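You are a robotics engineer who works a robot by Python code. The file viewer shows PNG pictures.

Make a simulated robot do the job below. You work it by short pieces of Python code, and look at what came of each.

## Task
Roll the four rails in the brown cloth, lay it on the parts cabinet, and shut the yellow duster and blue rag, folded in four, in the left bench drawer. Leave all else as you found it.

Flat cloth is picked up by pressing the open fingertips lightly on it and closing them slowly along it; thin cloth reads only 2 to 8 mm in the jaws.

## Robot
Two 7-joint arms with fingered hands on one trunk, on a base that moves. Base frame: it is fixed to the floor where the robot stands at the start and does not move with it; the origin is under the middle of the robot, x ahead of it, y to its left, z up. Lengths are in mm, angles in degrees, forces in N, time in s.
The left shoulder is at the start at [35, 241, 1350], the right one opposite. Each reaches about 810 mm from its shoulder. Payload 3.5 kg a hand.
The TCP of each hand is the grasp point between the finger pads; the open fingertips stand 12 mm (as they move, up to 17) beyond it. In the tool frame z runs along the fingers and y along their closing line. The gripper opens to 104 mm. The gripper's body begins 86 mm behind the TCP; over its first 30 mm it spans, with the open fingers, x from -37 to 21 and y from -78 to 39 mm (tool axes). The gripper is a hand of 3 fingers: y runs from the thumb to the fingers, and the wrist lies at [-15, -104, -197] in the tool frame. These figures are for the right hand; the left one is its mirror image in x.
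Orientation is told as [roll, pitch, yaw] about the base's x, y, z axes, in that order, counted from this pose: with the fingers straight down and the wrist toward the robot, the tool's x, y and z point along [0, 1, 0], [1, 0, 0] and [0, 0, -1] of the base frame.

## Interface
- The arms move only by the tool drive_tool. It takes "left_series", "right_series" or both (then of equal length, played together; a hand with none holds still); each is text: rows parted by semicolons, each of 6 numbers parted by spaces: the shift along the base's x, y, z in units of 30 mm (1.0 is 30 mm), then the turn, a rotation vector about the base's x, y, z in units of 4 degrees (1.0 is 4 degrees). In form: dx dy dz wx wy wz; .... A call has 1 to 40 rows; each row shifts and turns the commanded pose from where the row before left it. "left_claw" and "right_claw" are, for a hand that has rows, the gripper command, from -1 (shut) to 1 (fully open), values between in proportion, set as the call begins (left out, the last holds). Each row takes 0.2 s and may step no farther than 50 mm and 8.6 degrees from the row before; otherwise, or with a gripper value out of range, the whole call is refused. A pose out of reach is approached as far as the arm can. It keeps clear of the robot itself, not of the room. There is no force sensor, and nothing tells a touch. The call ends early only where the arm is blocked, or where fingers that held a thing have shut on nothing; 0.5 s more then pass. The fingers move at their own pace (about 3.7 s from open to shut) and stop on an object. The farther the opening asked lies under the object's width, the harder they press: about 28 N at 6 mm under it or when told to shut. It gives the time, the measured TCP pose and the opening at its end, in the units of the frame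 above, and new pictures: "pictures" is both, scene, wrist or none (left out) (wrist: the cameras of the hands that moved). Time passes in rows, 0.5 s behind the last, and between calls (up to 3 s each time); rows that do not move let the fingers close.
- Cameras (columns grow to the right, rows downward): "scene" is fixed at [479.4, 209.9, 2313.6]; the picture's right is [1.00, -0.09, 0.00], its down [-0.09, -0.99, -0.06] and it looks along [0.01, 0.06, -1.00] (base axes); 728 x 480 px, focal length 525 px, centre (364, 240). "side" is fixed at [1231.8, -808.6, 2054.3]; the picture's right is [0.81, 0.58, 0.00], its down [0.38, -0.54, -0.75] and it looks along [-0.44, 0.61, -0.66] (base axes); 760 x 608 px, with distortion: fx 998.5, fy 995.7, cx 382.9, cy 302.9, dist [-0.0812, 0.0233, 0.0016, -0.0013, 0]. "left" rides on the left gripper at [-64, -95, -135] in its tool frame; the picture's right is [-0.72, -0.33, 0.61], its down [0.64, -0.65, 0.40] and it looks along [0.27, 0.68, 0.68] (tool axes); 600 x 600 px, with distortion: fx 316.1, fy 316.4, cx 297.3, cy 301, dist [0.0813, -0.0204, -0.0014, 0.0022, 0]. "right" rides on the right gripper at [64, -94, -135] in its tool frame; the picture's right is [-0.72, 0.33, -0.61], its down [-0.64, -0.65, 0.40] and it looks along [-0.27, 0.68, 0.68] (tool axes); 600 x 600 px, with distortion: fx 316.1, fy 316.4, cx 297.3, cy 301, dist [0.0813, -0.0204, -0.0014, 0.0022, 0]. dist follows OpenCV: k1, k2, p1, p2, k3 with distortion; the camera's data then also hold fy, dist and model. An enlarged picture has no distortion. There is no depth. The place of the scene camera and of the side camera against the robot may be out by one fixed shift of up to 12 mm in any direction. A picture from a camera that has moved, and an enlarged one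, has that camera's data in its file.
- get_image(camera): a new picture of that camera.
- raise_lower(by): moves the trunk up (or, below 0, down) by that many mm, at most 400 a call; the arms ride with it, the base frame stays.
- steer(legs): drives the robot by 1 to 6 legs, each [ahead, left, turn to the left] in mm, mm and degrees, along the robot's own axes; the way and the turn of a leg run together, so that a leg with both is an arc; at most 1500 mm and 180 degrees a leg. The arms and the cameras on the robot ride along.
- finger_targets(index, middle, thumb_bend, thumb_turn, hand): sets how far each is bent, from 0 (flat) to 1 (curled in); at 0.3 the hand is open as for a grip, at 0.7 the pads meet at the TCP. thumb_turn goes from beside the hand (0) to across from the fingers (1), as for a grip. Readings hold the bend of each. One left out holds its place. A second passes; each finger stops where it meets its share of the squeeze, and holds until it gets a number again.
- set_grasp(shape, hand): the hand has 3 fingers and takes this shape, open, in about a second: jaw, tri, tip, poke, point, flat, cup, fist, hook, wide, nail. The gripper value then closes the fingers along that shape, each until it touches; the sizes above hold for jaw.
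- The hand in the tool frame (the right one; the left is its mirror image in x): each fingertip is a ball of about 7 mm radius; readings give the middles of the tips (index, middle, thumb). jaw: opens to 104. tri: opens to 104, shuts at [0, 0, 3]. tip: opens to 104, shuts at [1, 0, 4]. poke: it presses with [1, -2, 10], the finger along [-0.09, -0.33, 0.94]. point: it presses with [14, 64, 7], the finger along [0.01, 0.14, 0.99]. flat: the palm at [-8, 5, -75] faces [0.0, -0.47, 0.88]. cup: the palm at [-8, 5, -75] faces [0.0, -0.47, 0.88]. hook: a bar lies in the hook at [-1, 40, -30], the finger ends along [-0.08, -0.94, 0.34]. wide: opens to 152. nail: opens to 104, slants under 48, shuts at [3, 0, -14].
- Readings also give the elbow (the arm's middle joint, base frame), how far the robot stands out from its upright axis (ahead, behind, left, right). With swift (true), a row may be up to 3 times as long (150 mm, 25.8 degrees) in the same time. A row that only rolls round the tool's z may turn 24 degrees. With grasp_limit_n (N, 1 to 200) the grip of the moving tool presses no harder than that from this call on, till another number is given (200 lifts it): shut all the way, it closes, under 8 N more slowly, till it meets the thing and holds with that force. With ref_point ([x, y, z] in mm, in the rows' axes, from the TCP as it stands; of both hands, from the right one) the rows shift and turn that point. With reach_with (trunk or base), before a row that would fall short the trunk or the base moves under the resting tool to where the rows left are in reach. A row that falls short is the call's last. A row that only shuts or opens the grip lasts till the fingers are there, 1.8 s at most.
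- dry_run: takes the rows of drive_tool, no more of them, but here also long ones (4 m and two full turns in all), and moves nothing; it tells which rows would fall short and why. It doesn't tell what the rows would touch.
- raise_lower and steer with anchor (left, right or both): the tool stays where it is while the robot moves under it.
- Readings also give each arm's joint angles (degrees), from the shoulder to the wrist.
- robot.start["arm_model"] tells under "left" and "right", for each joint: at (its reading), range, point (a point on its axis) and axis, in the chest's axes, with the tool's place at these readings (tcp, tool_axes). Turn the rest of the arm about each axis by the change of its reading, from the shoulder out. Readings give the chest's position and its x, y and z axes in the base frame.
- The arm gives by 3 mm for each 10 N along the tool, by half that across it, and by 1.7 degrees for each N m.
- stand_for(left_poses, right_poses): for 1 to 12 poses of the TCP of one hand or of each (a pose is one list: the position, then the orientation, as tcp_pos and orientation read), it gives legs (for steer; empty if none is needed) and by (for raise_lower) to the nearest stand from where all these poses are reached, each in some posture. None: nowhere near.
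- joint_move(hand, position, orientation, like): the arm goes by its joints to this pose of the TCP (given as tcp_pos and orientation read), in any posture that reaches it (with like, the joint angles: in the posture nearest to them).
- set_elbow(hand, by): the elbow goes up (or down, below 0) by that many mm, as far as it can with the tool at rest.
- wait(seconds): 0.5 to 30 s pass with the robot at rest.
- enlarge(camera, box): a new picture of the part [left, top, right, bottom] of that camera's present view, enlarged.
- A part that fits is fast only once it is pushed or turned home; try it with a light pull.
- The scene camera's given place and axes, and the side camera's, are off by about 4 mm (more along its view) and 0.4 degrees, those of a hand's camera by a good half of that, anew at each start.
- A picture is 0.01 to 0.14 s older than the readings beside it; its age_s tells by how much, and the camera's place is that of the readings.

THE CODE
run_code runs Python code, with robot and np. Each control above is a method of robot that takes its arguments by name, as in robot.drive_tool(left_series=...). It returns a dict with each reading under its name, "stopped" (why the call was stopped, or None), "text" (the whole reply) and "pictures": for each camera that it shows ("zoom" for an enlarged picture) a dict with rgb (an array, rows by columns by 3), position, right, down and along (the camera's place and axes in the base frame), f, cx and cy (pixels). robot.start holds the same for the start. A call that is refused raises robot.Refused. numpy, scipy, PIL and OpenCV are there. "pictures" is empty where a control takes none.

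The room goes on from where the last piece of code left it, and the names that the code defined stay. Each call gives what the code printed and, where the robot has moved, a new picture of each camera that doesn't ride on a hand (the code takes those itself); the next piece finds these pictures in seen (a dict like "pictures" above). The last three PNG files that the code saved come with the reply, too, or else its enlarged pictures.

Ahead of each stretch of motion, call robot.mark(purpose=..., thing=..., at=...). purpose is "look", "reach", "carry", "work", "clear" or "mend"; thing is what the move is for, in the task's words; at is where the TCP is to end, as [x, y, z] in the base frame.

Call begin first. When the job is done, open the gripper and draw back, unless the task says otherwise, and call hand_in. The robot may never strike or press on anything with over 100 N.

Request:
begin()

```text
The code runs in /workdir/runs/start0.
time: 0.0
left_tcp_pos: [262.4, 384.2, 1019.7]
left_orientation: [0.1, 0.1, 0.0]
left_opening: 103.7
left_shape: jaw
left_bend: [0.3, 0.3, 0.3, 0.97]
left_fingertips: [[-6.0, 57.9, 3.3], [11.1, 58.4, 4.4], [-0.2, -59.0, 2.2]]
left_joint angles: [-46.2, 39.6, 34.7, 142.8, 42.3, -64.5, 15.6]
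left_elbow: [-116.0, 445.0, 1185.0]
right_tcp_pos: [464.7, 86.8, 1173.9]
right_orientation: [0.0, 0.0, 0.0]
right_opening: 103.7
right_shape: jaw
right_bend: [0.3, 0.3, 0.3, 0.97]
right_fingertips: [[6.2, 57.7, 2.7], [-10.3, 59.0, 4.3], [-0.3, -58.6, 1.3]]
right_joint angles: [88.1, -1.5, -81.4, 89.8, 48.3, -97.4, 85.4]
right_elbow: [335.0, -204.0, 1331.0]
trunk travel left (down, up): [-445.0, 310.0]
robot x, y, heading: [3.1, 0.4, 0.3]
stands out: [540.0, 240.0, 520.0, 300.0]
chest position: [14.8, -0.0, 1350.4]
chest axes: [[0.9992, 0.0, -0.0411], [0.0, 1.0, 0.0], [0.0411, 0.0, 0.9992]]
at 0 s; pictures: scene, side
```

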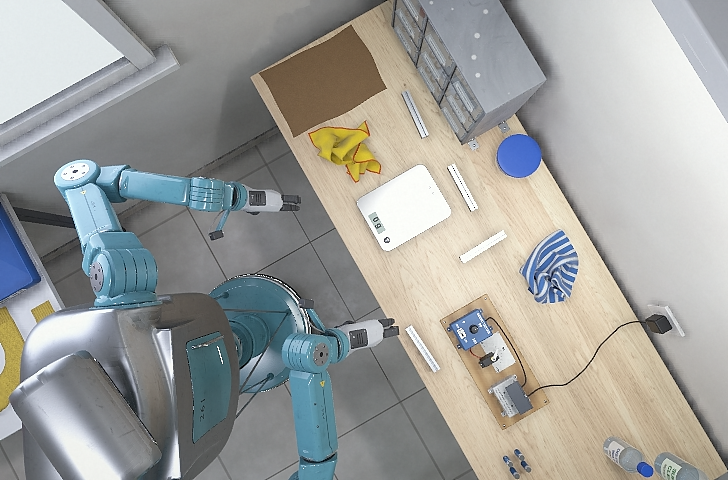

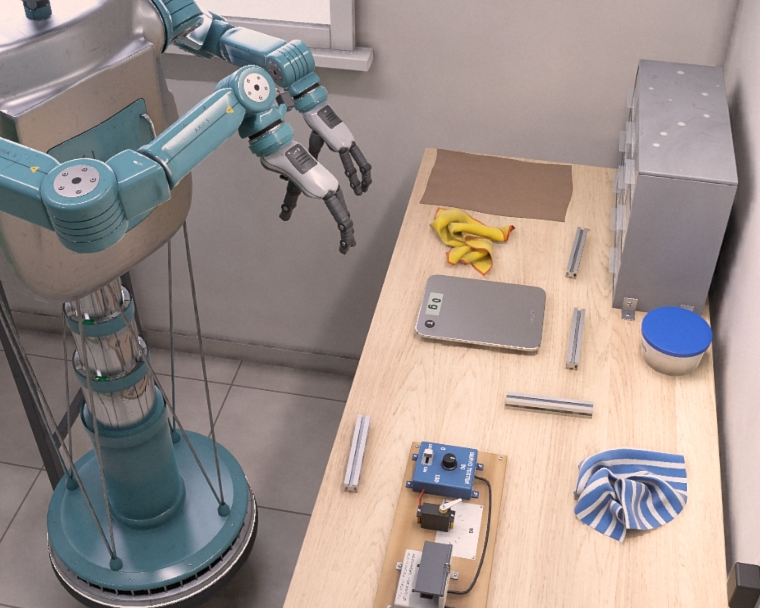

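```python
import numpy as np, cv2, json
from PIL import Image
print(robot.start.keys())
print(json.dumps(robot.start["arm_model"], default=str)[:4000])
ims={}
for c in ["scene","side","left","right"]:
    r=robot.get_image(camera=c)
    p=r["pictures"][c]
    ims[c]=p
    print(c,{k:v for k,v in p.items() if k!='rgb'})
Image.fromarray(ims['left']['rgb']).save('l.png')
Image.fromarray(ims['right']['rgb']).save('r.png')
```

```text
dict_keys(['stopped', 'text', 'time', 'left_tcp_pos', 'left_orientation', 'left_opening', 'left_shape', 'left_bend', 'left_fingertips', 'left_joint angles', 'left_elbow', 'right_tcp_pos', 'right_orientation', 'right_opening', 'right_shape', 'right_bend', 'right_fingertips', 'right_joint angles', 'right_elbow', 'trunk travel left (down, up)', 'robot x, y, heading', 'stands out', 'chest position', 'chest axes', 'pictures', 'arm_model'])
{"left": {"at": [-46.21, 39.57, 34.66, 142.78, 42.28, -64.51, 15.57], "range": [[-66.0, 170.0], [-23.0, 147.0], [-147.0, 147.0], [2.0, 144.0], [-164.0, 164.0], [-115.0, 115.0], [-172.0, 172.0]], "point": [[20.0, 173.5, 0.0], [20.0, 240.5, 0.0], [-30.3, 298.2, -48.3], [-123.9, 445.3, -170.7], [-30.4, 444.8, -168.5], [148.7, 399.0, -127.4], [183.5, 399.0, -169.9]], "axis": [[0.0, -1.0, 0.0], [0.6921, 0.0, -0.7218], [0.5564, -0.6371, 0.5335], [0.0154, -0.634, -0.7732], [-0.9456, 0.2421, -0.2173], [-0.2072, -0.9632, -0.1712], [-0.6334, -0.0013, 0.7739]], "slides": [false, false, false, false, false, false, false], "tcp": [260.9, 384.2, -320.3], "tool_axes": [[-0.0005, 1.0, 0.0013], [0.9992, 0.0004, 0.0401], [0.0401, 0.0013, -0.9992]]}, "right": {"at": [88.09, -1.54, -81.45, 89.81, 48.3, -97.35, 85.36], "range": [[-66.0, 170.0], [-23.0, 147.0], [-147.0, 147.0], [2.0, 144.0], [-164.0, 164.0], [-115.0, 115.0], [-172.0, 172.0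]], "point": [[20.0, -173.5, 0.0], [20.0, -240.5, 0.0], [110.4, -238.1, -3.0], [320.7, -204.0, -5.7], [347.8, -115.3, 6.6], [344.3, 71.9, 34.9], [379.2, 71.8, -7.6]], "axis": [[0.0, -1.0, 0.0], [-0.0333, 0.0, -0.9994], [0.9991, 0.0269, -0.0333], [0.0369, -0.1487, 0.9882], [-0.0183, 0.9886, 0.1494], [0.7705, -0.0813, 0.6322], [0.6342, -0.0008, -0.7731]], "slides": [false, false, false, false, false, false, false], "tcp": [456.8, 86.8, -157.9], "tool_axes": [[0.0008, 1.0, -0.0004], [0.9991, -0.0007, 0.0412], [0.0412, -0.0005, -0.9991]]}}
scene {'position': array([ 479.4,  209.9, 2313.6]), 'right': array([ 0.9959, -0.0906,  0.    ]), 'down': array([-0.0905, -0.9941, -0.0592]), 'along': array([ 0.0054,  0.0589, -0.9982]), 'f': 524.6, 'cx': 364.0, 'cy': 240.0, 'age_s': 0.074}
side {'position': array([1231.8, -808.6, 2054.3]), 'right': array([0.814 , 0.5809, 0.    ]), 'down': array([ 0.3829, -0.5365, -0.752 ]), 'along': array([-0.4368,  0.6121, -0.6592]), 'f': 998.5, 'cx': 382.9, 'cy': 302.9, 'fy': 995.7, 'dist': array([-0.0812,  0.0233,  0.0016, -0.0013,  0.    ]), 'model': 'radial', 'age_s': 0.059}
left {'position': array([ 168.3,  319.3, 1154.1]), 'right': array([-0.326 , -0.7187, -0.6142]), 'down': array([-0.6528,  0.6411, -0.4036]), 'along': array([ 0.6839,  0.2694, -0.6781]), 'f': 316.1, 'cx': 297.3, 'cy': 301.0, 'fy': 316.4, 'dist': array([ 0.0813, -0.0204, -0.0014,  0.0022,  0.    ]), 'model': 'radial', 'age_s': 0.043}
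right {'position': array([ 369.9,  150.5, 1309.4]), 'right': array([ 0.3248, -0.7189,  0.6146]), 'down': array([-0.6528, -0.6405, -0.4044]), 'along': array([ 0.6844, -0.2699, -0.6774]), 'f': 316.1, 'cx': 297.3, 'cy': 301.0, 'fy': 316.4, 'dist': array([ 0.0813, -0.0204, -0.0014,  0.0022,  0.    ]), 'model': 'radial', 'age_s': 0.036}
at 0 s; pictures: l.png, r.png
```

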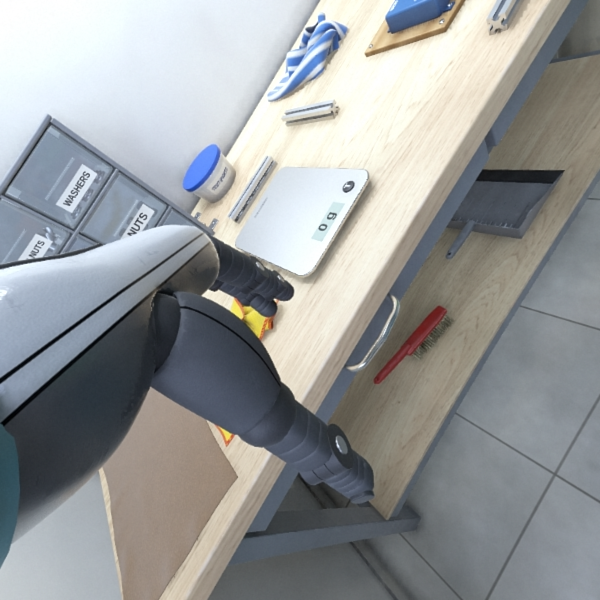

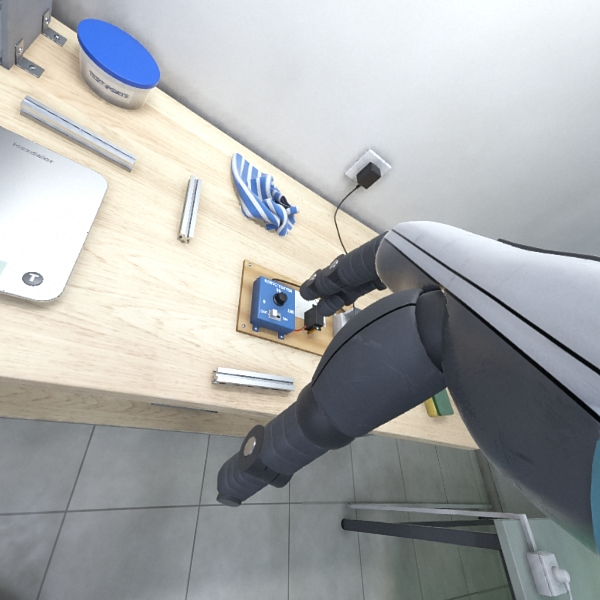

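```python
r=robot.enlarge(camera="scene", box=[240,0,480,200]); z1=r["pictures"]["zoom"]; print({k:v for k,v in z1.items() if k!='rgb'}, z1['rgb'].shape)
r=robot.enlarge(camera="side", box=[400,120,640,300]); z2=r["pictures"]["zoom"]; print({k:v for k,v in z2.items() if k!='rgb'}, z2['rgb'].shape)
r=robot.enlarge(camera="scene", box=[380,180,620,400]); z3=r["pictures"]["zoom"]
```

```text
{'position': array([ 479.4,  209.9, 2313.6]), 'right': array([ 0.9959, -0.0906,  0.    ]), 'down': array([-0.0905, -0.9941, -0.0592]), 'along': array([ 0.0054,  0.0589, -0.9982]), 'f': 1259.0, 'cx': 373.6, 'cy': 576.0, 'age_s': 0.074} (480, 728, 3)
{'position': array([1231.8, -808.6, 2054.3]), 'right': array([0.814 , 0.5809, 0.    ]), 'down': array([ 0.3829, -0.5365, -0.752 ]), 'along': array([-0.4368,  0.6121, -0.6592]), 'f': 3129.1, 'cx': -53.8, 'cy': 598.1, 'age_s': 0.059} (607, 760, 3)
at 0 s; pictures: 006_zoom.png, 007_zoom.png, 008_zoom.png
```

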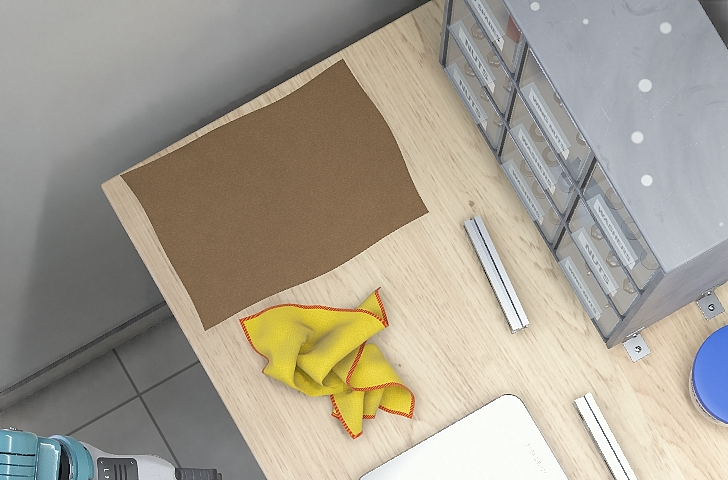

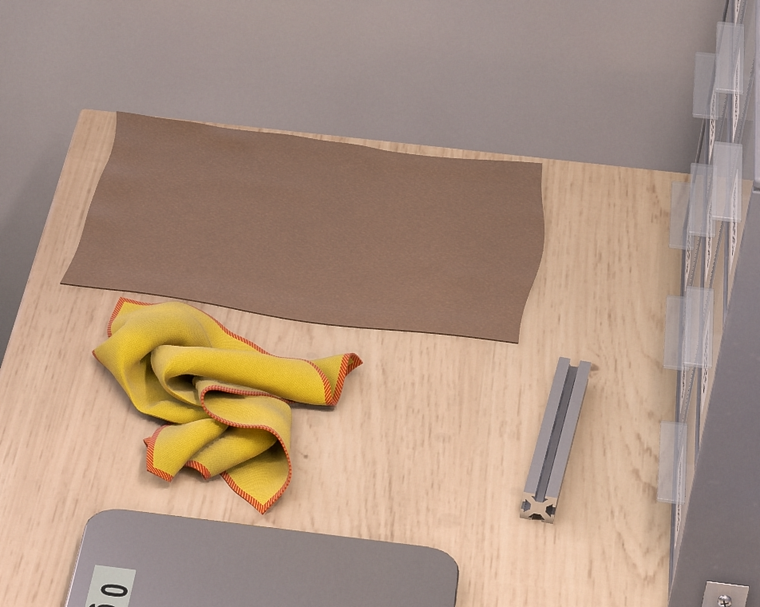

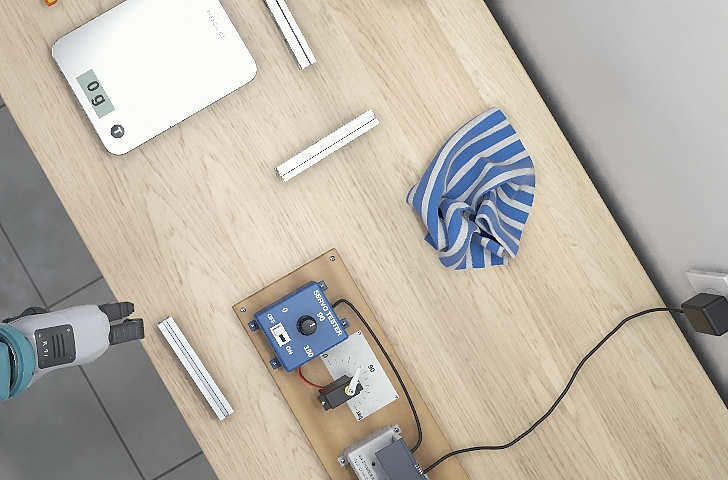

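```python
from scipy.spatial.transform import Rotation as Rot
np.set_printoptions(precision=1, suppress=True, linewidth=160)
def Kd(p):
    K=np.array([[p['f'],0,p['cx']],[0,p.get('fy',p['f']),p['cy']],[0,0,1.]])
    d=np.array(p['dist'],float) if 'dist' in p and p['dist'] is not None else np.zeros(5)
    return K,d
def RC(p):
    return np.array([p['right'],p['down'],p['along']],float)
def ray(p,uv):
    K,d=Kd(p)
    n=cv2.undistortPoints(np.array([[uv]],float),K,d)[0,0]
    v=RC(p).T@np.array([n[0],n[1],1.]); return np.array(p['position'],float), v/np.linalg.norm(v)
def onz(p,uv,z):
    o,v=ray(p,uv); return o+v*(z-o[2])/v[2]
def proj(p,X):
    X=np.atleast_2d(np.array(X,float)); K,d=Kd(p)
    Xc=(X-p['position'])@RC(p).T
    x=Xc[:,0]/Xc[:,2]; y=Xc[:,1]/Xc[:,2]; r2=x*x+y*y
    k1,k2,p1,p2,k3=d
    rad=1+k1*r2+k2*r2*r2+k3*r2**3
    xd=x*rad+2*p1*x*y+p2*(r2+2*x*x); yd=y*rad+p1*(r2+2*y*y)+2*p2*x*y
    out=np.stack([K[0,0]*xd+K[0,2],K[1,1]*yd+K[1,2]],1)
    out[(Xc[:,2]<=0)|(r2>3.0)]=-1e4
    return out
def tri(*obs):
    A=np.zeros((3,3));b=np.zeros(3); rs=[]
    for p,uv in obs:
        o,v=ray(p,uv); M=np.eye(3)-np.outer(v,v); A+=M; b+=M@o; rs.append((o,M))
    X=np.linalg.solve(A,b)
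    return X,[round(float(np.linalg.norm(M@(X-o))),1) for o,M in rs]
print('cloth corners')
for a,b in [((120,175),(117,112)),((343,59),(542,164)),((428,211),(518,343)),((205,330),(61,284)),((102,185),(82,110))]:
    print(tri((z1,a),(z2,b)))
print('duster', tri((z1,(241,320)),(z2,(121,298))), tri((z1,(355,438)),(z2,(264,513))), tri((z1,(380,288)),(z2,(357,354))))
S=ims['scene'];D=ims['side'];Lc=ims['left'];Rc=ims['right']
print('cabinet top', tri((S,(546,79)),(D,(738,183))), tri((S,(486,112)),(D,(639,173))))
print('board', tri((S,(487,294)),(D,(507,456)),(Rc,(244,259))), tri((S,(440,321)),(D,(412,442)),(Rc,(237,330))))
```

```text
cloth corners
(array([232.8, 796.6, 856.3]), [1.3, 1.3])
(array([507.5, 913.2, 855.3]), [0.8, 0.8])
(array([590.7, 720.6, 854.2]), [0.3, 0.3])
(array([316.9, 602.2, 855.8]), [0.6, 0.6])
(array([210.1, 787. , 854.6]), [0.9, 0.9])
duster (array([359.8, 609.2, 858.4]), [0.0, 0.0]) (array([508.5, 480.8, 833.4]), [33.6, 33.6]) (array([524.6, 627.7, 873.4]), [0.5, 0.5])
cabinet top (array([ 928.8,  604.5, 1150.5]), [0.1, 0.1]) (array([ 785. ,  541.2, 1147.6]), [1.7, 1.7])
board (array([808.9, 114. , 865.2]), [3.1, 0.9, 3.1]) (array([672.7,  52. , 865.4]), [3.6, 1.0, 4.4])
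at 0 s; pictures: none, as the robot has not moved
```

```python
ZB=854.5
e=[onz(z1,(102,185),ZB),onz(z1,(268,480),ZB),onz(z3,(218,480),ZB),onz(z3,(0,120),ZB),onz(S,(478,480),ZB),onz(D,(283,608),ZB),onz(D,(426,148),ZB)]
for a in e: print(a)
E=np.array(e)[:,:2]; c=E.mean(0); u,s,vt=np.linalg.svd(E-c); print(vt[0], np.degrees(np.arctan2(vt[0][1],vt[0][0])), (E-c)@vt[1])
print('left edge',onz(z1,(430,0),ZB), 'back', onz(z3,(484,0),ZB), onz(z3,(728,425),ZB))
```

```text
[209.4 786.5 854.5]
[374.8 418.8 854.5]
[ 635.8 -158.   854.5]
[402.9 317.7 854.5]
[ 736.2 -381.5  854.5]
[ 692.4 -286.   854.5]
[210.4 787.8 854.5]
[ 0.4 -0.9] -65.69164849502516 [-2.5 -2.  -2.4 14.  -1.8 -1.3 -4. ]
left edge [616.8 975.6 854.5] back [1036.2  415.4  854.5] [1281.4 -148.4  854.5]
at 0 s; pictures: none, as the robot has not moved
```

```python
TH=np.radians(-65.75)
O=np.array([210.,787.,0])
RB=np.array([[np.cos(TH),-np.sin(TH),0],[np.sin(TH),np.cos(TH),0],[0,0,1]])  # bench->base
def B2W(p): return O+np.array(p,float)@RB.T
def W2B(p): return (np.array(p,float)-O)@RB
def ortho(p,u0,u1,v0,v1,z=ZB,s=1.0,grid=50,name=None):
    W=int((u1-u0)*s);H=int((v1-v0)*s)
    uu,vv=np.meshgrid(u0+(np.arange(W)+.5)/s, v1-(np.arange(H)+.5)/s)
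    P=B2W(np.stack([uu.ravel(),vv.ravel(),np.full(uu.size,z)],1))
    q=proj(p,P).astype(np.float32)
    im=cv2.remap(np.ascontiguousarray(p['rgb']),q[:,0].reshape(H,W),q[:,1].reshape(H,W),cv2.INTER_CUBIC)
    if grid:
        ov=im.copy()
        for u in range(int(np.ceil(u0/grid))*grid,int(u1)+1,grid):
            x=int((u-u0)*s); cv2.line(ov,(x,0),(x,H),(0,160,0),1)
        for v in range(int(np.ceil(v0/grid))*grid,int(v1)+1,grid):
            y=int((v1-v)*s); cv2.line(ov,(0,y),(W,y),(0,160,0),1)
        im=cv2.addWeighted(ov,0.35,im,0.65,0)
        st=grid if grid*s>=45 else grid*2
        for u in range(int(np.ceil(u0/st))*st,int(u1)+1,st):
            cv2.putText(im,str(u),(int((u-u0)*s)+2,H-4),0,0.4,(200,0,0),1,cv2.LINE_AA)
        for v in range(int(np.ceil(v0/st))*st,int(v1)+1,st):
            cv2.putText(im,str(v),(2,int((v1-v)*s)-2),0,0.4,(200,0,0),1,cv2.LINE_AA)
    if name: Image.fromarray(im).save(name)
    return im
ortho(S,-200,1700,-700,750,s=0.7,grid=100,name='a.png')
ortho(D,-100,1300,-100,700,s=0.9,grid=100,name='b.png')
print(W2B([0,0,0]), W2B([928.8,604.5,1150.5]),W2B([785,541.2,1147.6]))
for q in [[232.8,796.6,856.3],[507.5,913.2,855.3],[590.7,720.6,854.2],[316.9,602.2,855.8]]: print(W2B(q))
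```

```text
[ 631.3 -514.7    0. ] [ 461.6  580.4 1150.5] [ 460.3  423.3 1147.6]
[  0.6  24.7 856.3]
[  7.1 323.1 855.3]
[216.9 319.8 854.2]
[212.4  21.6 855.8]
at 0 s; pictures: a.png, b.png
```

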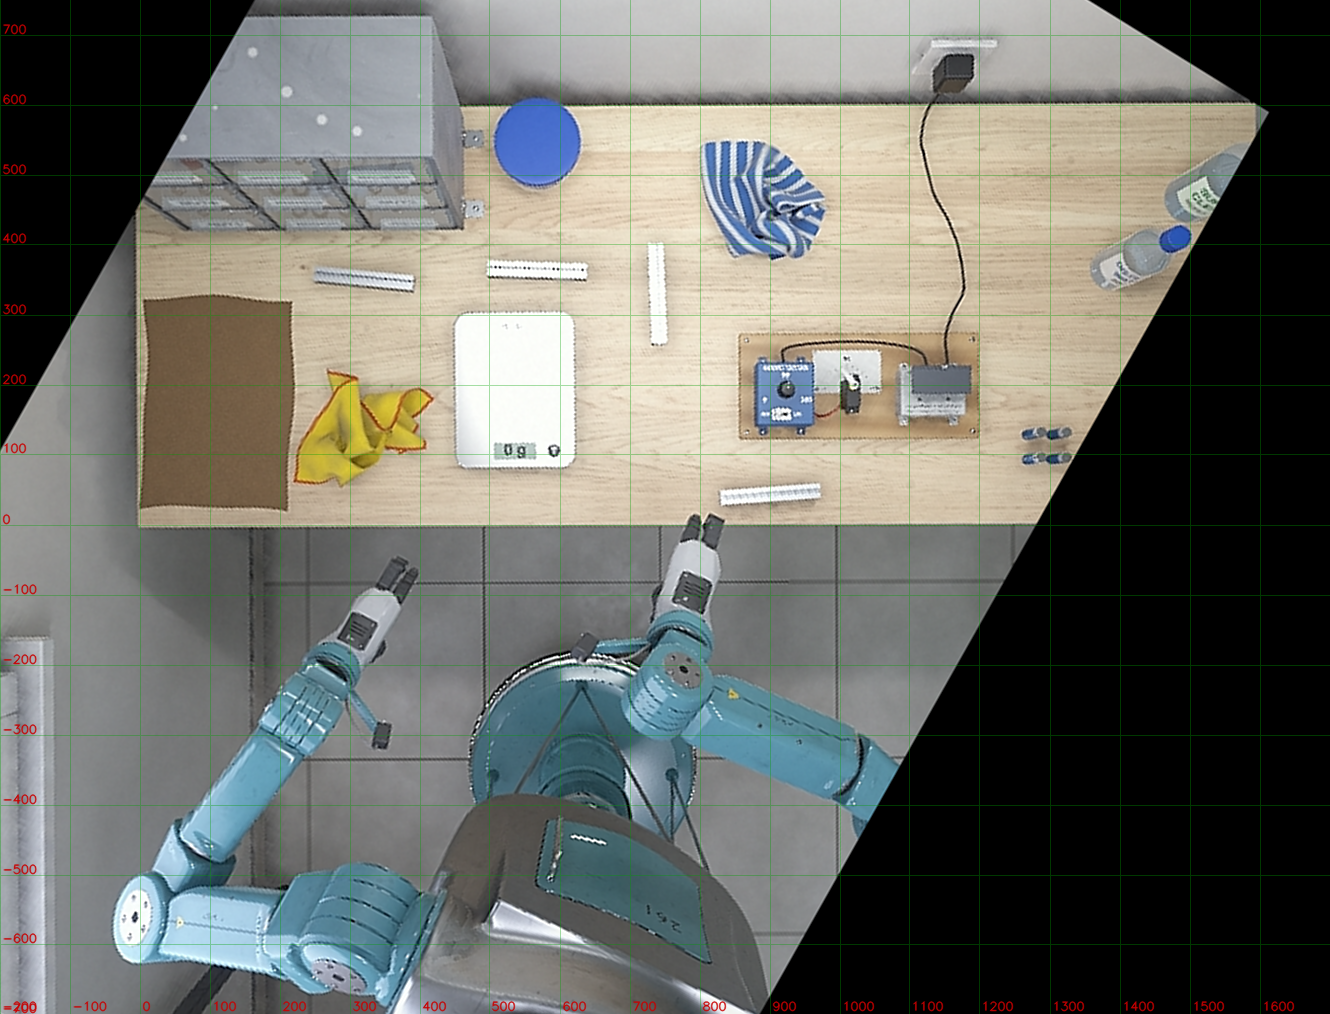

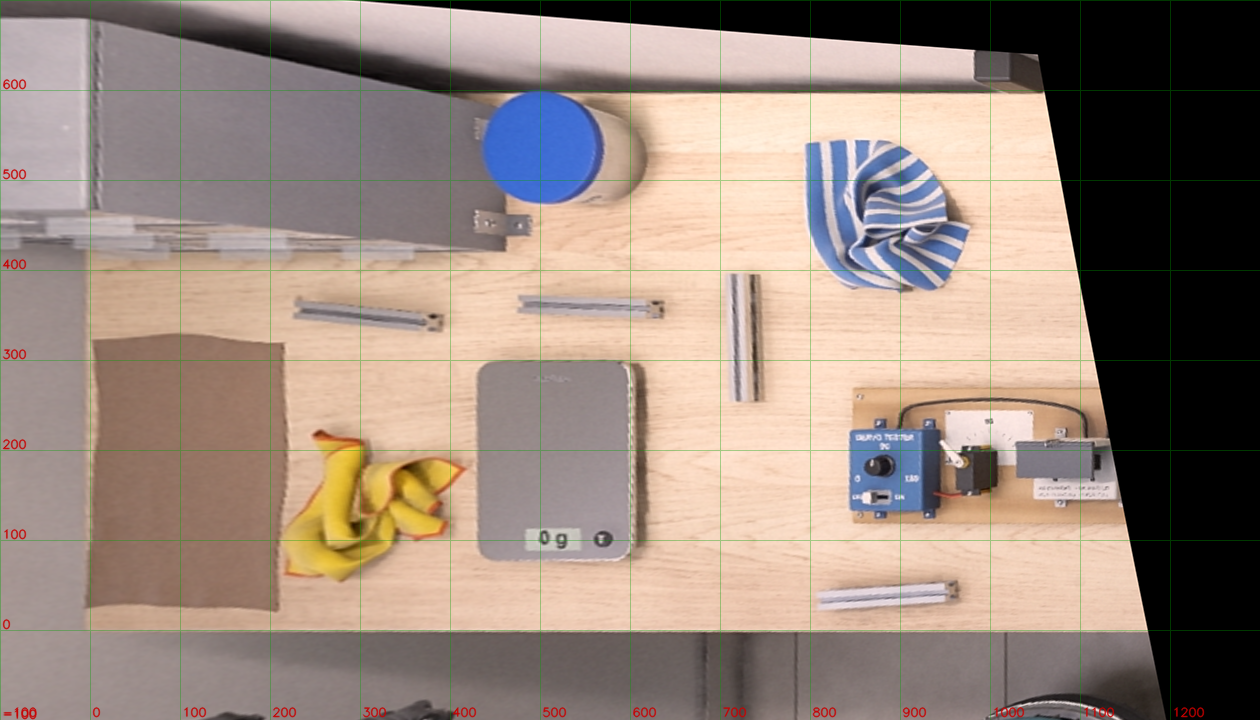

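```python
def zoom(cam,box,name=None):
    p=robot.enlarge(camera=cam,box=[int(b) for b in box])["pictures"]["zoom"]
    if name: Image.fromarray(p['rgb']).save(name)
    return p
zy1=zoom('scene',[285,110,406,190],'a.png')
zy2=zoom('side',[415,190,540,290],'b.png')
zd=zoom('left',[200,100,600,600],'c.png')
```

```text
at 0 s; pictures: a.png, b.png, c.png
```

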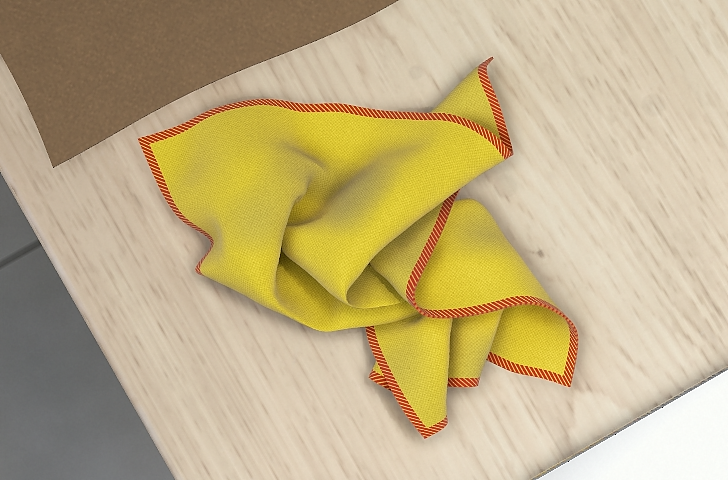

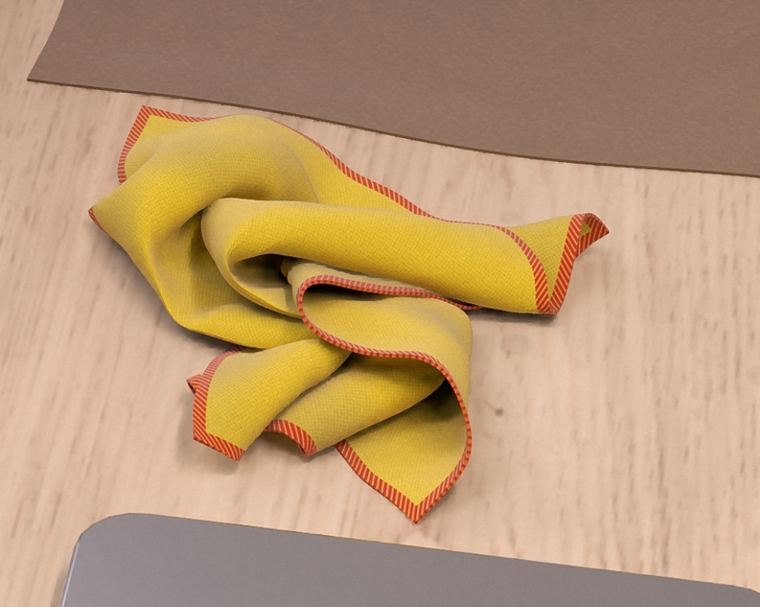

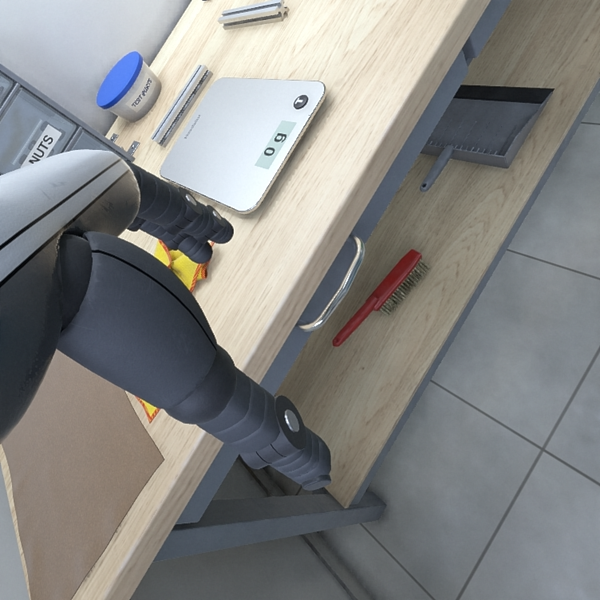

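```python
zb1=zoom('scene',[490,225,611,310],'a.png')
zb2=zoom('side',[565,435,700,548],'b.png')
zb3=zoom('right',[210,140,320,250],'c.png')
```

```text
at 0 s; pictures: a.png, b.png, c.png
```

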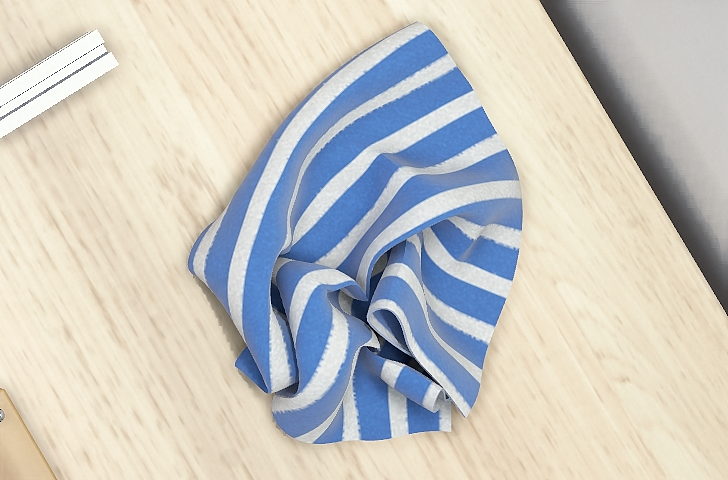

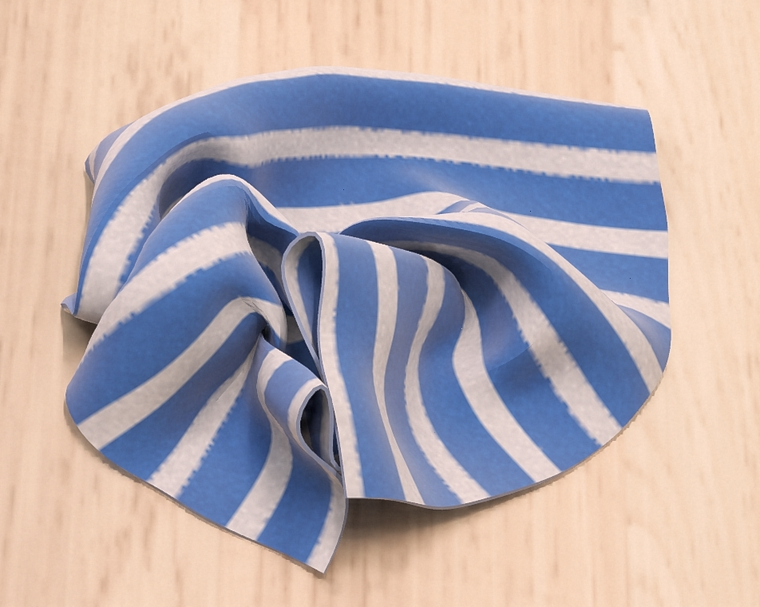

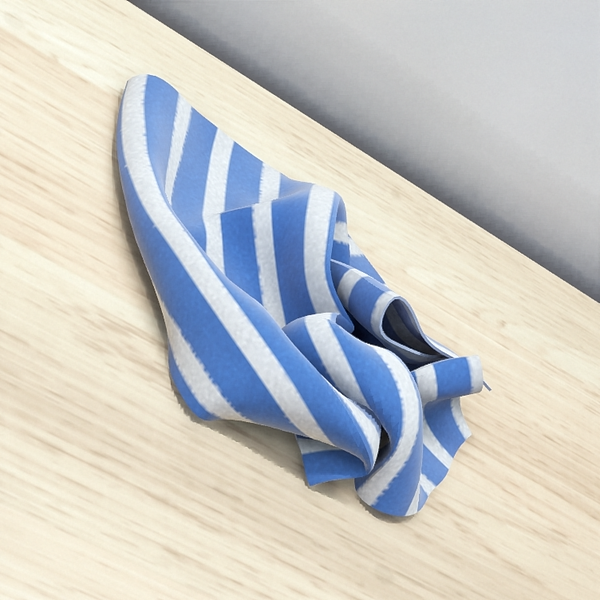

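```python
za=zoom('scene',[60,0,302,160],'a.png')
zb=zoom('side',[230,0,480,200],'b.png')
# wall/floor line
for uv in [(200,168),(276,128)]: print('floor scene',W2B(onz(S,uv,0)))
for uv in [(180,352),(355,375),(20,325)]: print('floor side',W2B(onz(D,uv,0)))
r=robot.dry_run(left_series="1 0 0 0 0 0; 1 0 0 0 0 0")
print(r)
print(robot.start['text'])
```

```text
floor scene [-121.4 -402.1    0. ]
floor scene [-113.3  -20.     0. ]
floor side [ -89.7 -727.7    0. ]
floor side [ -98.  -198.5    0. ]
floor side [ -105.7 -1254.7     0. ]
{'stopped': None, 'text': 'every row is in reach\nleft fingertips at the last pose, as now bent (base frame): [[380.0, 378.0, 1017.0], [381.0, 395.0, 1016.0], [263.0, 384.0, 1018.0]]', 'every row is in reach': '', 'left fingertips at the last pose, as now bent (base frame)': [[380.0, 378.0, 1017.0], [381.0, 395.0, 1016.0], [263.0, 384.0, 1018.0]], 'pictures': {}}
time: 0.0
left_tcp_pos: [262.4, 384.2, 1019.7]
left_orientation: [0.1, 0.1, 0.0]
left_opening: 103.7
left_shape: jaw
left_bend: [0.3, 0.3, 0.3, 0.97]
left_fingertips: [[-6.0, 57.9, 3.3], [11.1, 58.4, 4.4], [-0.2, -59.0, 2.2]]
left_joint angles: [-46.2, 39.6, 34.7, 142.8, 42.3, -64.5, 15.6]
left_elbow: [-116.0, 445.0, 1185.0]
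right_tcp_pos: [464.7, 86.8, 1173.9]
right_orientation: [0.0, 0.0, 0.0]
right_opening: 103.7
right_shape: jaw
right_bend: [0.3, 0.3, 0.3, 0.97]
right_fingertips: [[6.2, 57.7, 2.7], [-10.3, 59.0, 4.3], [-0.3, -58.6, 1.3]]
right_joint angles: [88.1, -1.5, -81.4, 89.8, 48.3, -97.4, 85.4]
right_elbow: [335.0, -204.0, 1331.0]
trunk travel left (down, up): [-445.0, 310.0]
robot x, y, heading: [3.1, 0.4, 0.3]
stands out: [540.0, 240.0, 520.0, 300.0]
chest position: [14.8, -0.0, 1350.4]
chest axes: [[0.9992, 0.0, -0.0411], [0.0, 1.0, 0.0], [0.0411, 0.0, 0.9992]]
at 0 s; pictures: scene, side, a.png, b.png
```

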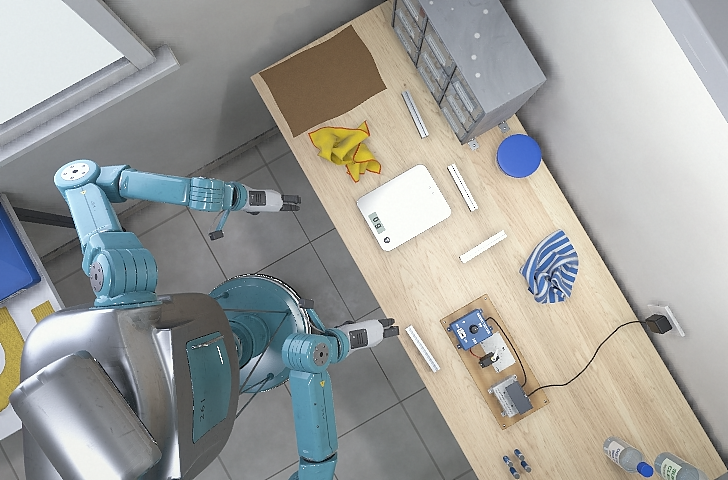

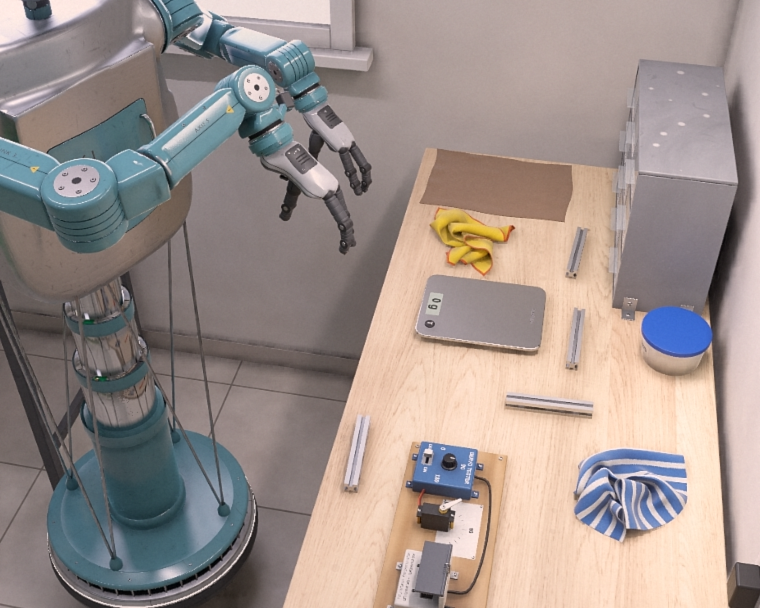

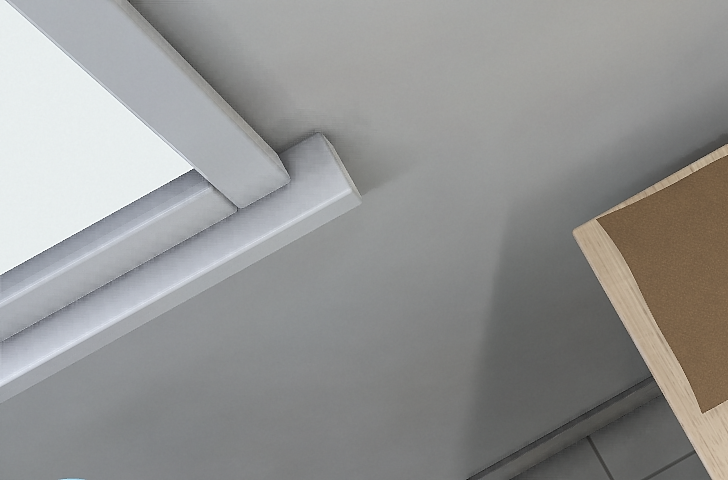

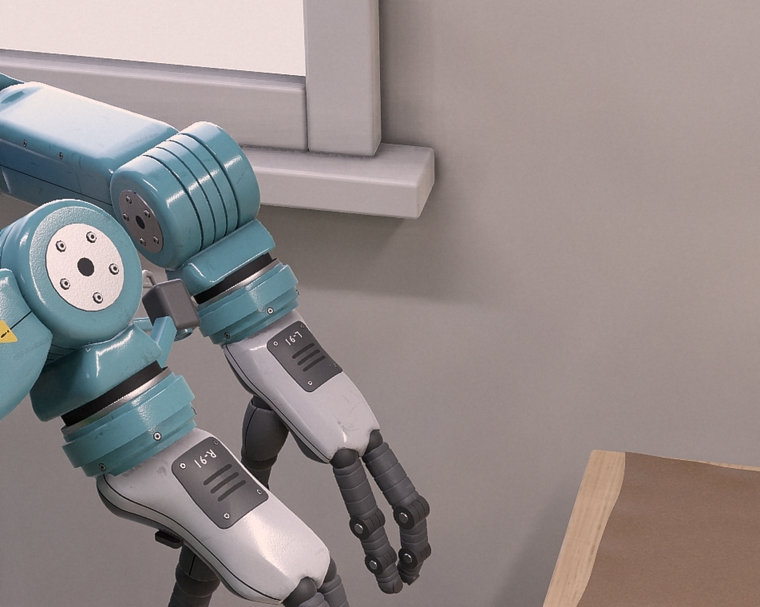

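```python
X,e=tri((za,(361,202)),(zb,(417,218))); print('sill front bottom',W2B(X),e)
X,e=tri((za,(321,131)),(zb,(433,147))); print('sill back top',W2B(X),e)
zr1=zoom('scene',[380,75,520,220])
zr2=zoom('scene',[380,215,520,385])
a=ortho(zr1,200,700,280,440,z=ZB+20,s=2.5,grid=20,name='a.png')
b=ortho(zr2,660,1000,0,440,z=ZB+20,s=2.2,grid=20,name='b.png')
zr3=zoom('side',[490,215,640,430])
c=ortho(zr3,200,800,240,440,z=ZB+20,s=2.2,grid=20,name='c.png')
```

```text
sill front bottom [ -44.3 -142.5 1007.4] [2.1, 2.1]
sill back top [ -98.1 -140.5 1037.1] [1.1, 1.1]
at 0 s; pictures: a.png, b.png, c.png
```

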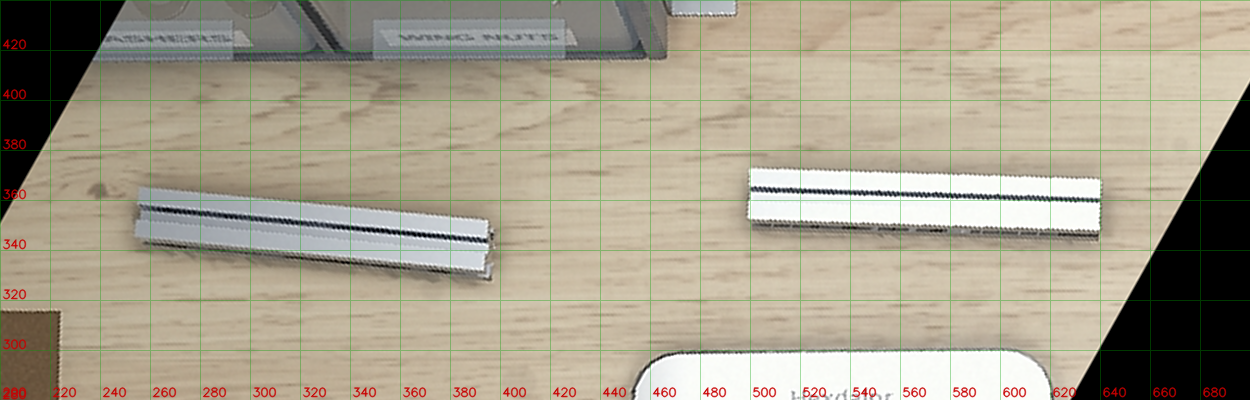

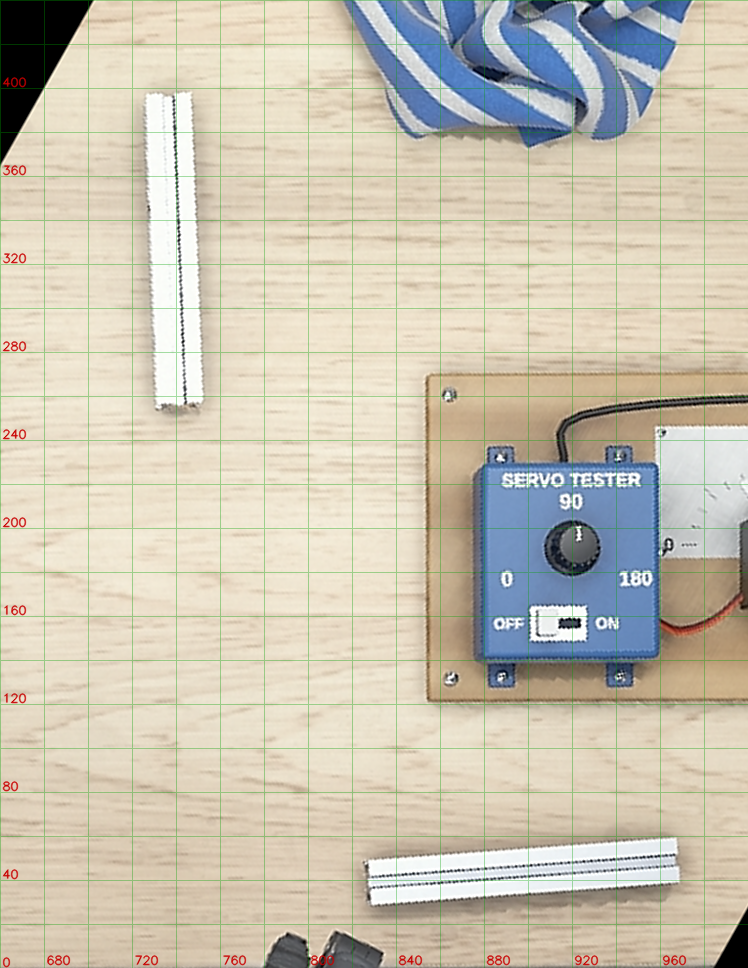

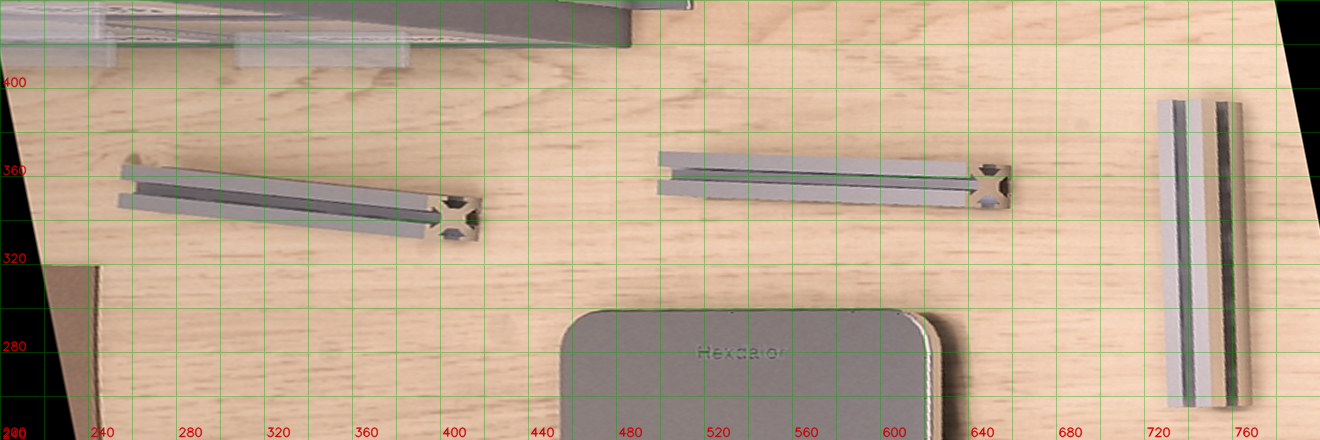

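```python
wl=zoom('left',[220,0,540,290],'a.png')
wr=zoom('right',[0,80,340,420],'b.png')
ws=zoom('scene',[340,140,560,390],'c.png')
```

```text
at 0 s; pictures: a.png, b.png, c.png
```

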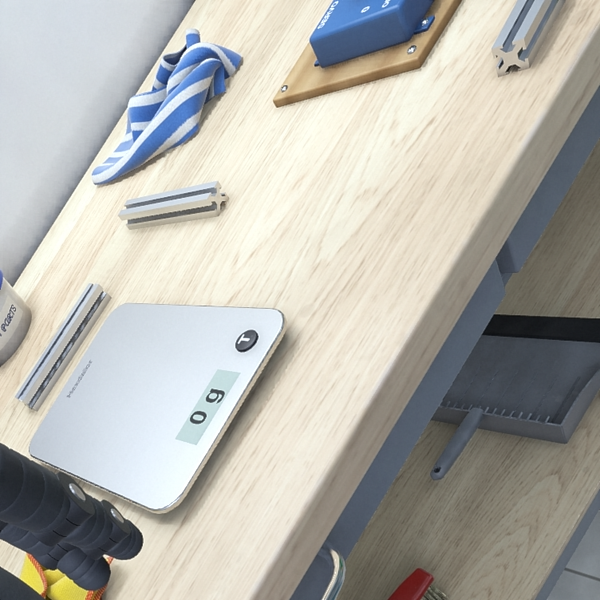

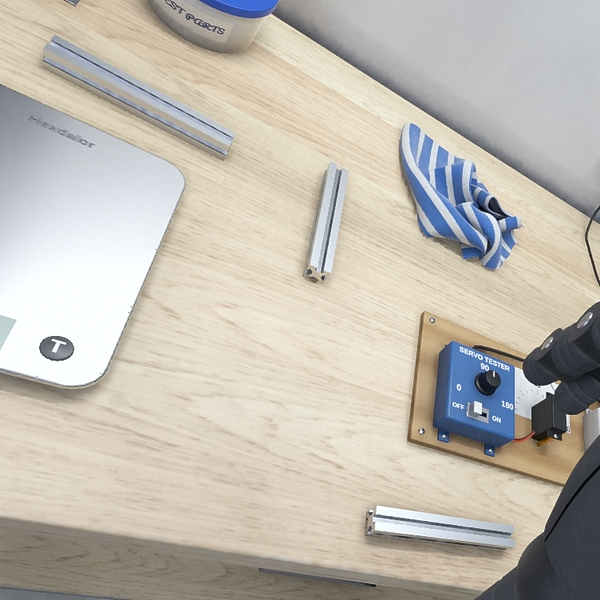

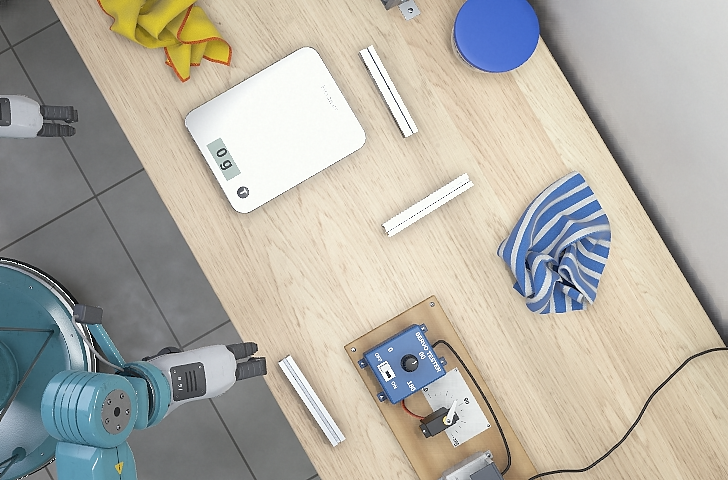

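```python
wd=zoom('side',[320,270,620,510],'a.png')
pts={'screw1':dict(l=(284,88),r=(432.5,320),s=(432.5,303.5)),
'screw2':dict(l=(412,49),r=(421,431),s=(353.5,349)),
'T':dict(l=(246,340),r=(57,347),s=(243.5,192.5)),
'R4end':dict(l=(512,61),r=(370,522),s=None),
'R3end':dict(l=(220,198),r=(315,274),s=None)}
for k,v in pts.items():
    X,e=tri((wl,v['l']),(wr,v['r'])); print(k,'hands',W2B(X),e, 'scene at that z', W2B(onz(ws,v['s'],X[2])) if v['s'] else '')
```

```text
screw1 hands [874.1 262.9 864.3] [1.7, 1.7] scene at that z [865.8 263.5 864.3]
screw2 hands [873.2 129.8 864.6] [1.6, 1.6] scene at that z [866.2 132.7 864.6]
T hands [596.  101.9 876.7] [1.7, 1.7] scene at that z [594.7 105.7 876.7]
R4end hands [835.6  35.4 861.6] [2.3, 2.3] scene at that z 
R3end hands [746.1 254.  866.6] [0.4, 0.4] scene at that z
at 0 s; pictures: a.png
```

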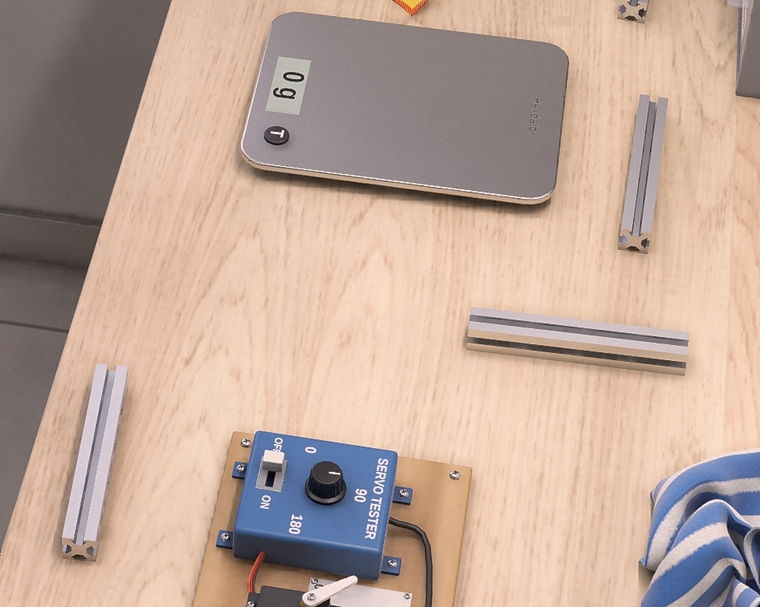

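```python
from scipy.optimize import least_squares
AM=robot.start['arm_model']
R0=np.array([[0,1,0],[1,0,0],[0,0,-1.]]).T
YB=90+np.degrees(TH)   # base yaw that faces the bench
def Rz(a): return Rot.from_euler('z',a,degrees=True).as_matrix()
def Ry(a): return Rot.from_euler('y',a,degrees=True).as_matrix()
def Rx(a): return Rot.from_euler('x',a,degrees=True).as_matrix()
def HR(psi=0,tilt=0,roll=0): return Rz(YB+psi)@Ry(-tilt)@Rx(roll)@R0
def ori2R(o): return Rot.from_euler('xyz',o,degrees=True).as_matrix()@R0
def R2ori(R): return Rot.from_matrix(R@R0.T).as_euler('xyz',degrees=True)
def R2h(R):
    e=Rot.from_matrix(Rz(-YB)@R@R0.T).as_euler('xyz',degrees=True); return np.array([e[2],-e[1],e[0]])
def fk(h,q):
    m=AM[h]; R=np.eye(3); t=np.zeros(3); pts=[]
    for i in range(7):
        p=np.array(m['point'][i]); a=np.array(m['axis'][i]); a=a/np.linalg.norm(a)
        pts.append(R@p+t)
        Ri=Rot.from_rotvec(a*np.radians(q[i]-m['at'][i])).as_matrix()
        t=R@(p-Ri@p)+t; R=R@Ri
    return R@np.array(m['tcp'])+t, R@np.array(m['tool_axes']).T, np.array(pts)
def chest(u,v,head,z=1350,pitch=-2.35,fw=12):
    Rc=Rz(YB+head)@Ry(pitch); p=B2W([u,v,z])+Rz(YB+head)@np.array([fw,0,0]); return p,Rc
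def ik(h,ch,pb,R,q0=None,elbow_pref=None,w=0.02):
    cp,cR=ch; tp=cR.T@(B2W(pb)-cp); tR=cR.T@R
    rg=np.array(AM[h]['range']); 
    if q0 is None: q0=np.array([20,25,-20 if h=='right' else 20,90,0,-60,0.])
    q0=np.clip(q0,rg[:,0]+1,rg[:,1]-1)
    def f(q):
        p,Rr,pts=fk(h,q)
        r=[*(p-tp),*(Rot.from_matrix(Rr@tR.T).as_rotvec()*300)]
        r+=list((q-q0)*w)
        return r
    s=least_squares(f,q0,bounds=(rg[:,0],rg[:,1]))
    p,Rr,pts=fk(h,s.x)
    return s.x, np.linalg.norm(s.fun[:6]), W2B(cp+pts@cR.T)
for h in ['left','right']:
    p,R,pts=fk(h,AM[h]['at']); print(np.linalg.norm(pts[3]-pts[1]),np.linalg.norm(pts[5]-pts[3]), R.T@(pts[5]-p))
    print(fk(h,[0,0,0,2,0,0,0]))
def PP(pb,psi=0,tilt=0,roll=0): return [*map(float,B2W(pb)),*map(float,R2ori(HR(psi,tilt,roll)))]
def sf(l=None,r=None):
    kw={}
    if l: kw['left_poses']=l
    if r: kw['right_poses']=r
    x=robot.stand_for(**kw); print(x['text']); return x
zt=ZB+14
sf(r=[PP([897,44,zt],4),PP([738,326,zt],92),PP([569,360,zt],-2),PP([324,349,zt],-5),PP([108,225,zt])])
sf(r=[PP([569,360,zt],-2),PP([324,349,zt],-5),PP([108,225,zt]),PP([108,305,zt]),PP([108,40,zt]),PP([300,500,1165])])
sf(l=[PP([569,360,zt],-2),PP([324,349,zt],-5),PP([108,225,zt]),PP([108,305,zt]),PP([108,40,zt]),PP([300,500,1165])])
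```

```text
302.9665658121371 279.8737929853383 [  15.1 -104.4 -197.2]
(array([   2.2,  225.6, -802.2]), array([[-0. ,  0.8, -0.6],
       [ 1. ,  0. ,  0. ],
       [ 0. , -0.6, -0.8]]), array([[  20. ,  173.5,    0. ],
       [  20. ,  240.5,    0. ],
       [  20.1,  240.6,  -90.5],
       [  48.8,  240.6, -301.6],
       [  23.2,  240.6, -391.6],
       [  29.8,  240.6, -580.8],
       [  31.7,  240.6, -635.7]]))
302.96077303835887 279.8680581988591 [ -15.1 -104.4 -197.3]
(array([   2.1, -225.4, -802.3]), array([[-0. ,  0.8, -0.6],
       [ 1. ,  0. , -0. ],
       [ 0. , -0.6, -0.8]]), array([[  20. , -173.5,    0. ],
       [  20. , -240.5,    0. ],
       [  20. , -240.5,  -90.5],
       [  48.8, -240.6, -301.6],
       [  23.1, -240.5, -391.6],
       [  29.8, -240.5, -580.8],
       [  31.6, -240.5, -635.8]]))
legs: [[150.0, 300.0, 0.0], [0.0, 0.0, 60.0]]
by: -300.0
legs: [[75.0, 525.0, 0.0], [0.0, 0.0, 60.0]]
by: 0.0
legs: [[225.0, 225.0, 0.0], [0.0, 0.0, -15.0]]
by: 0.0
at 0 s; pictures: scene, side
```

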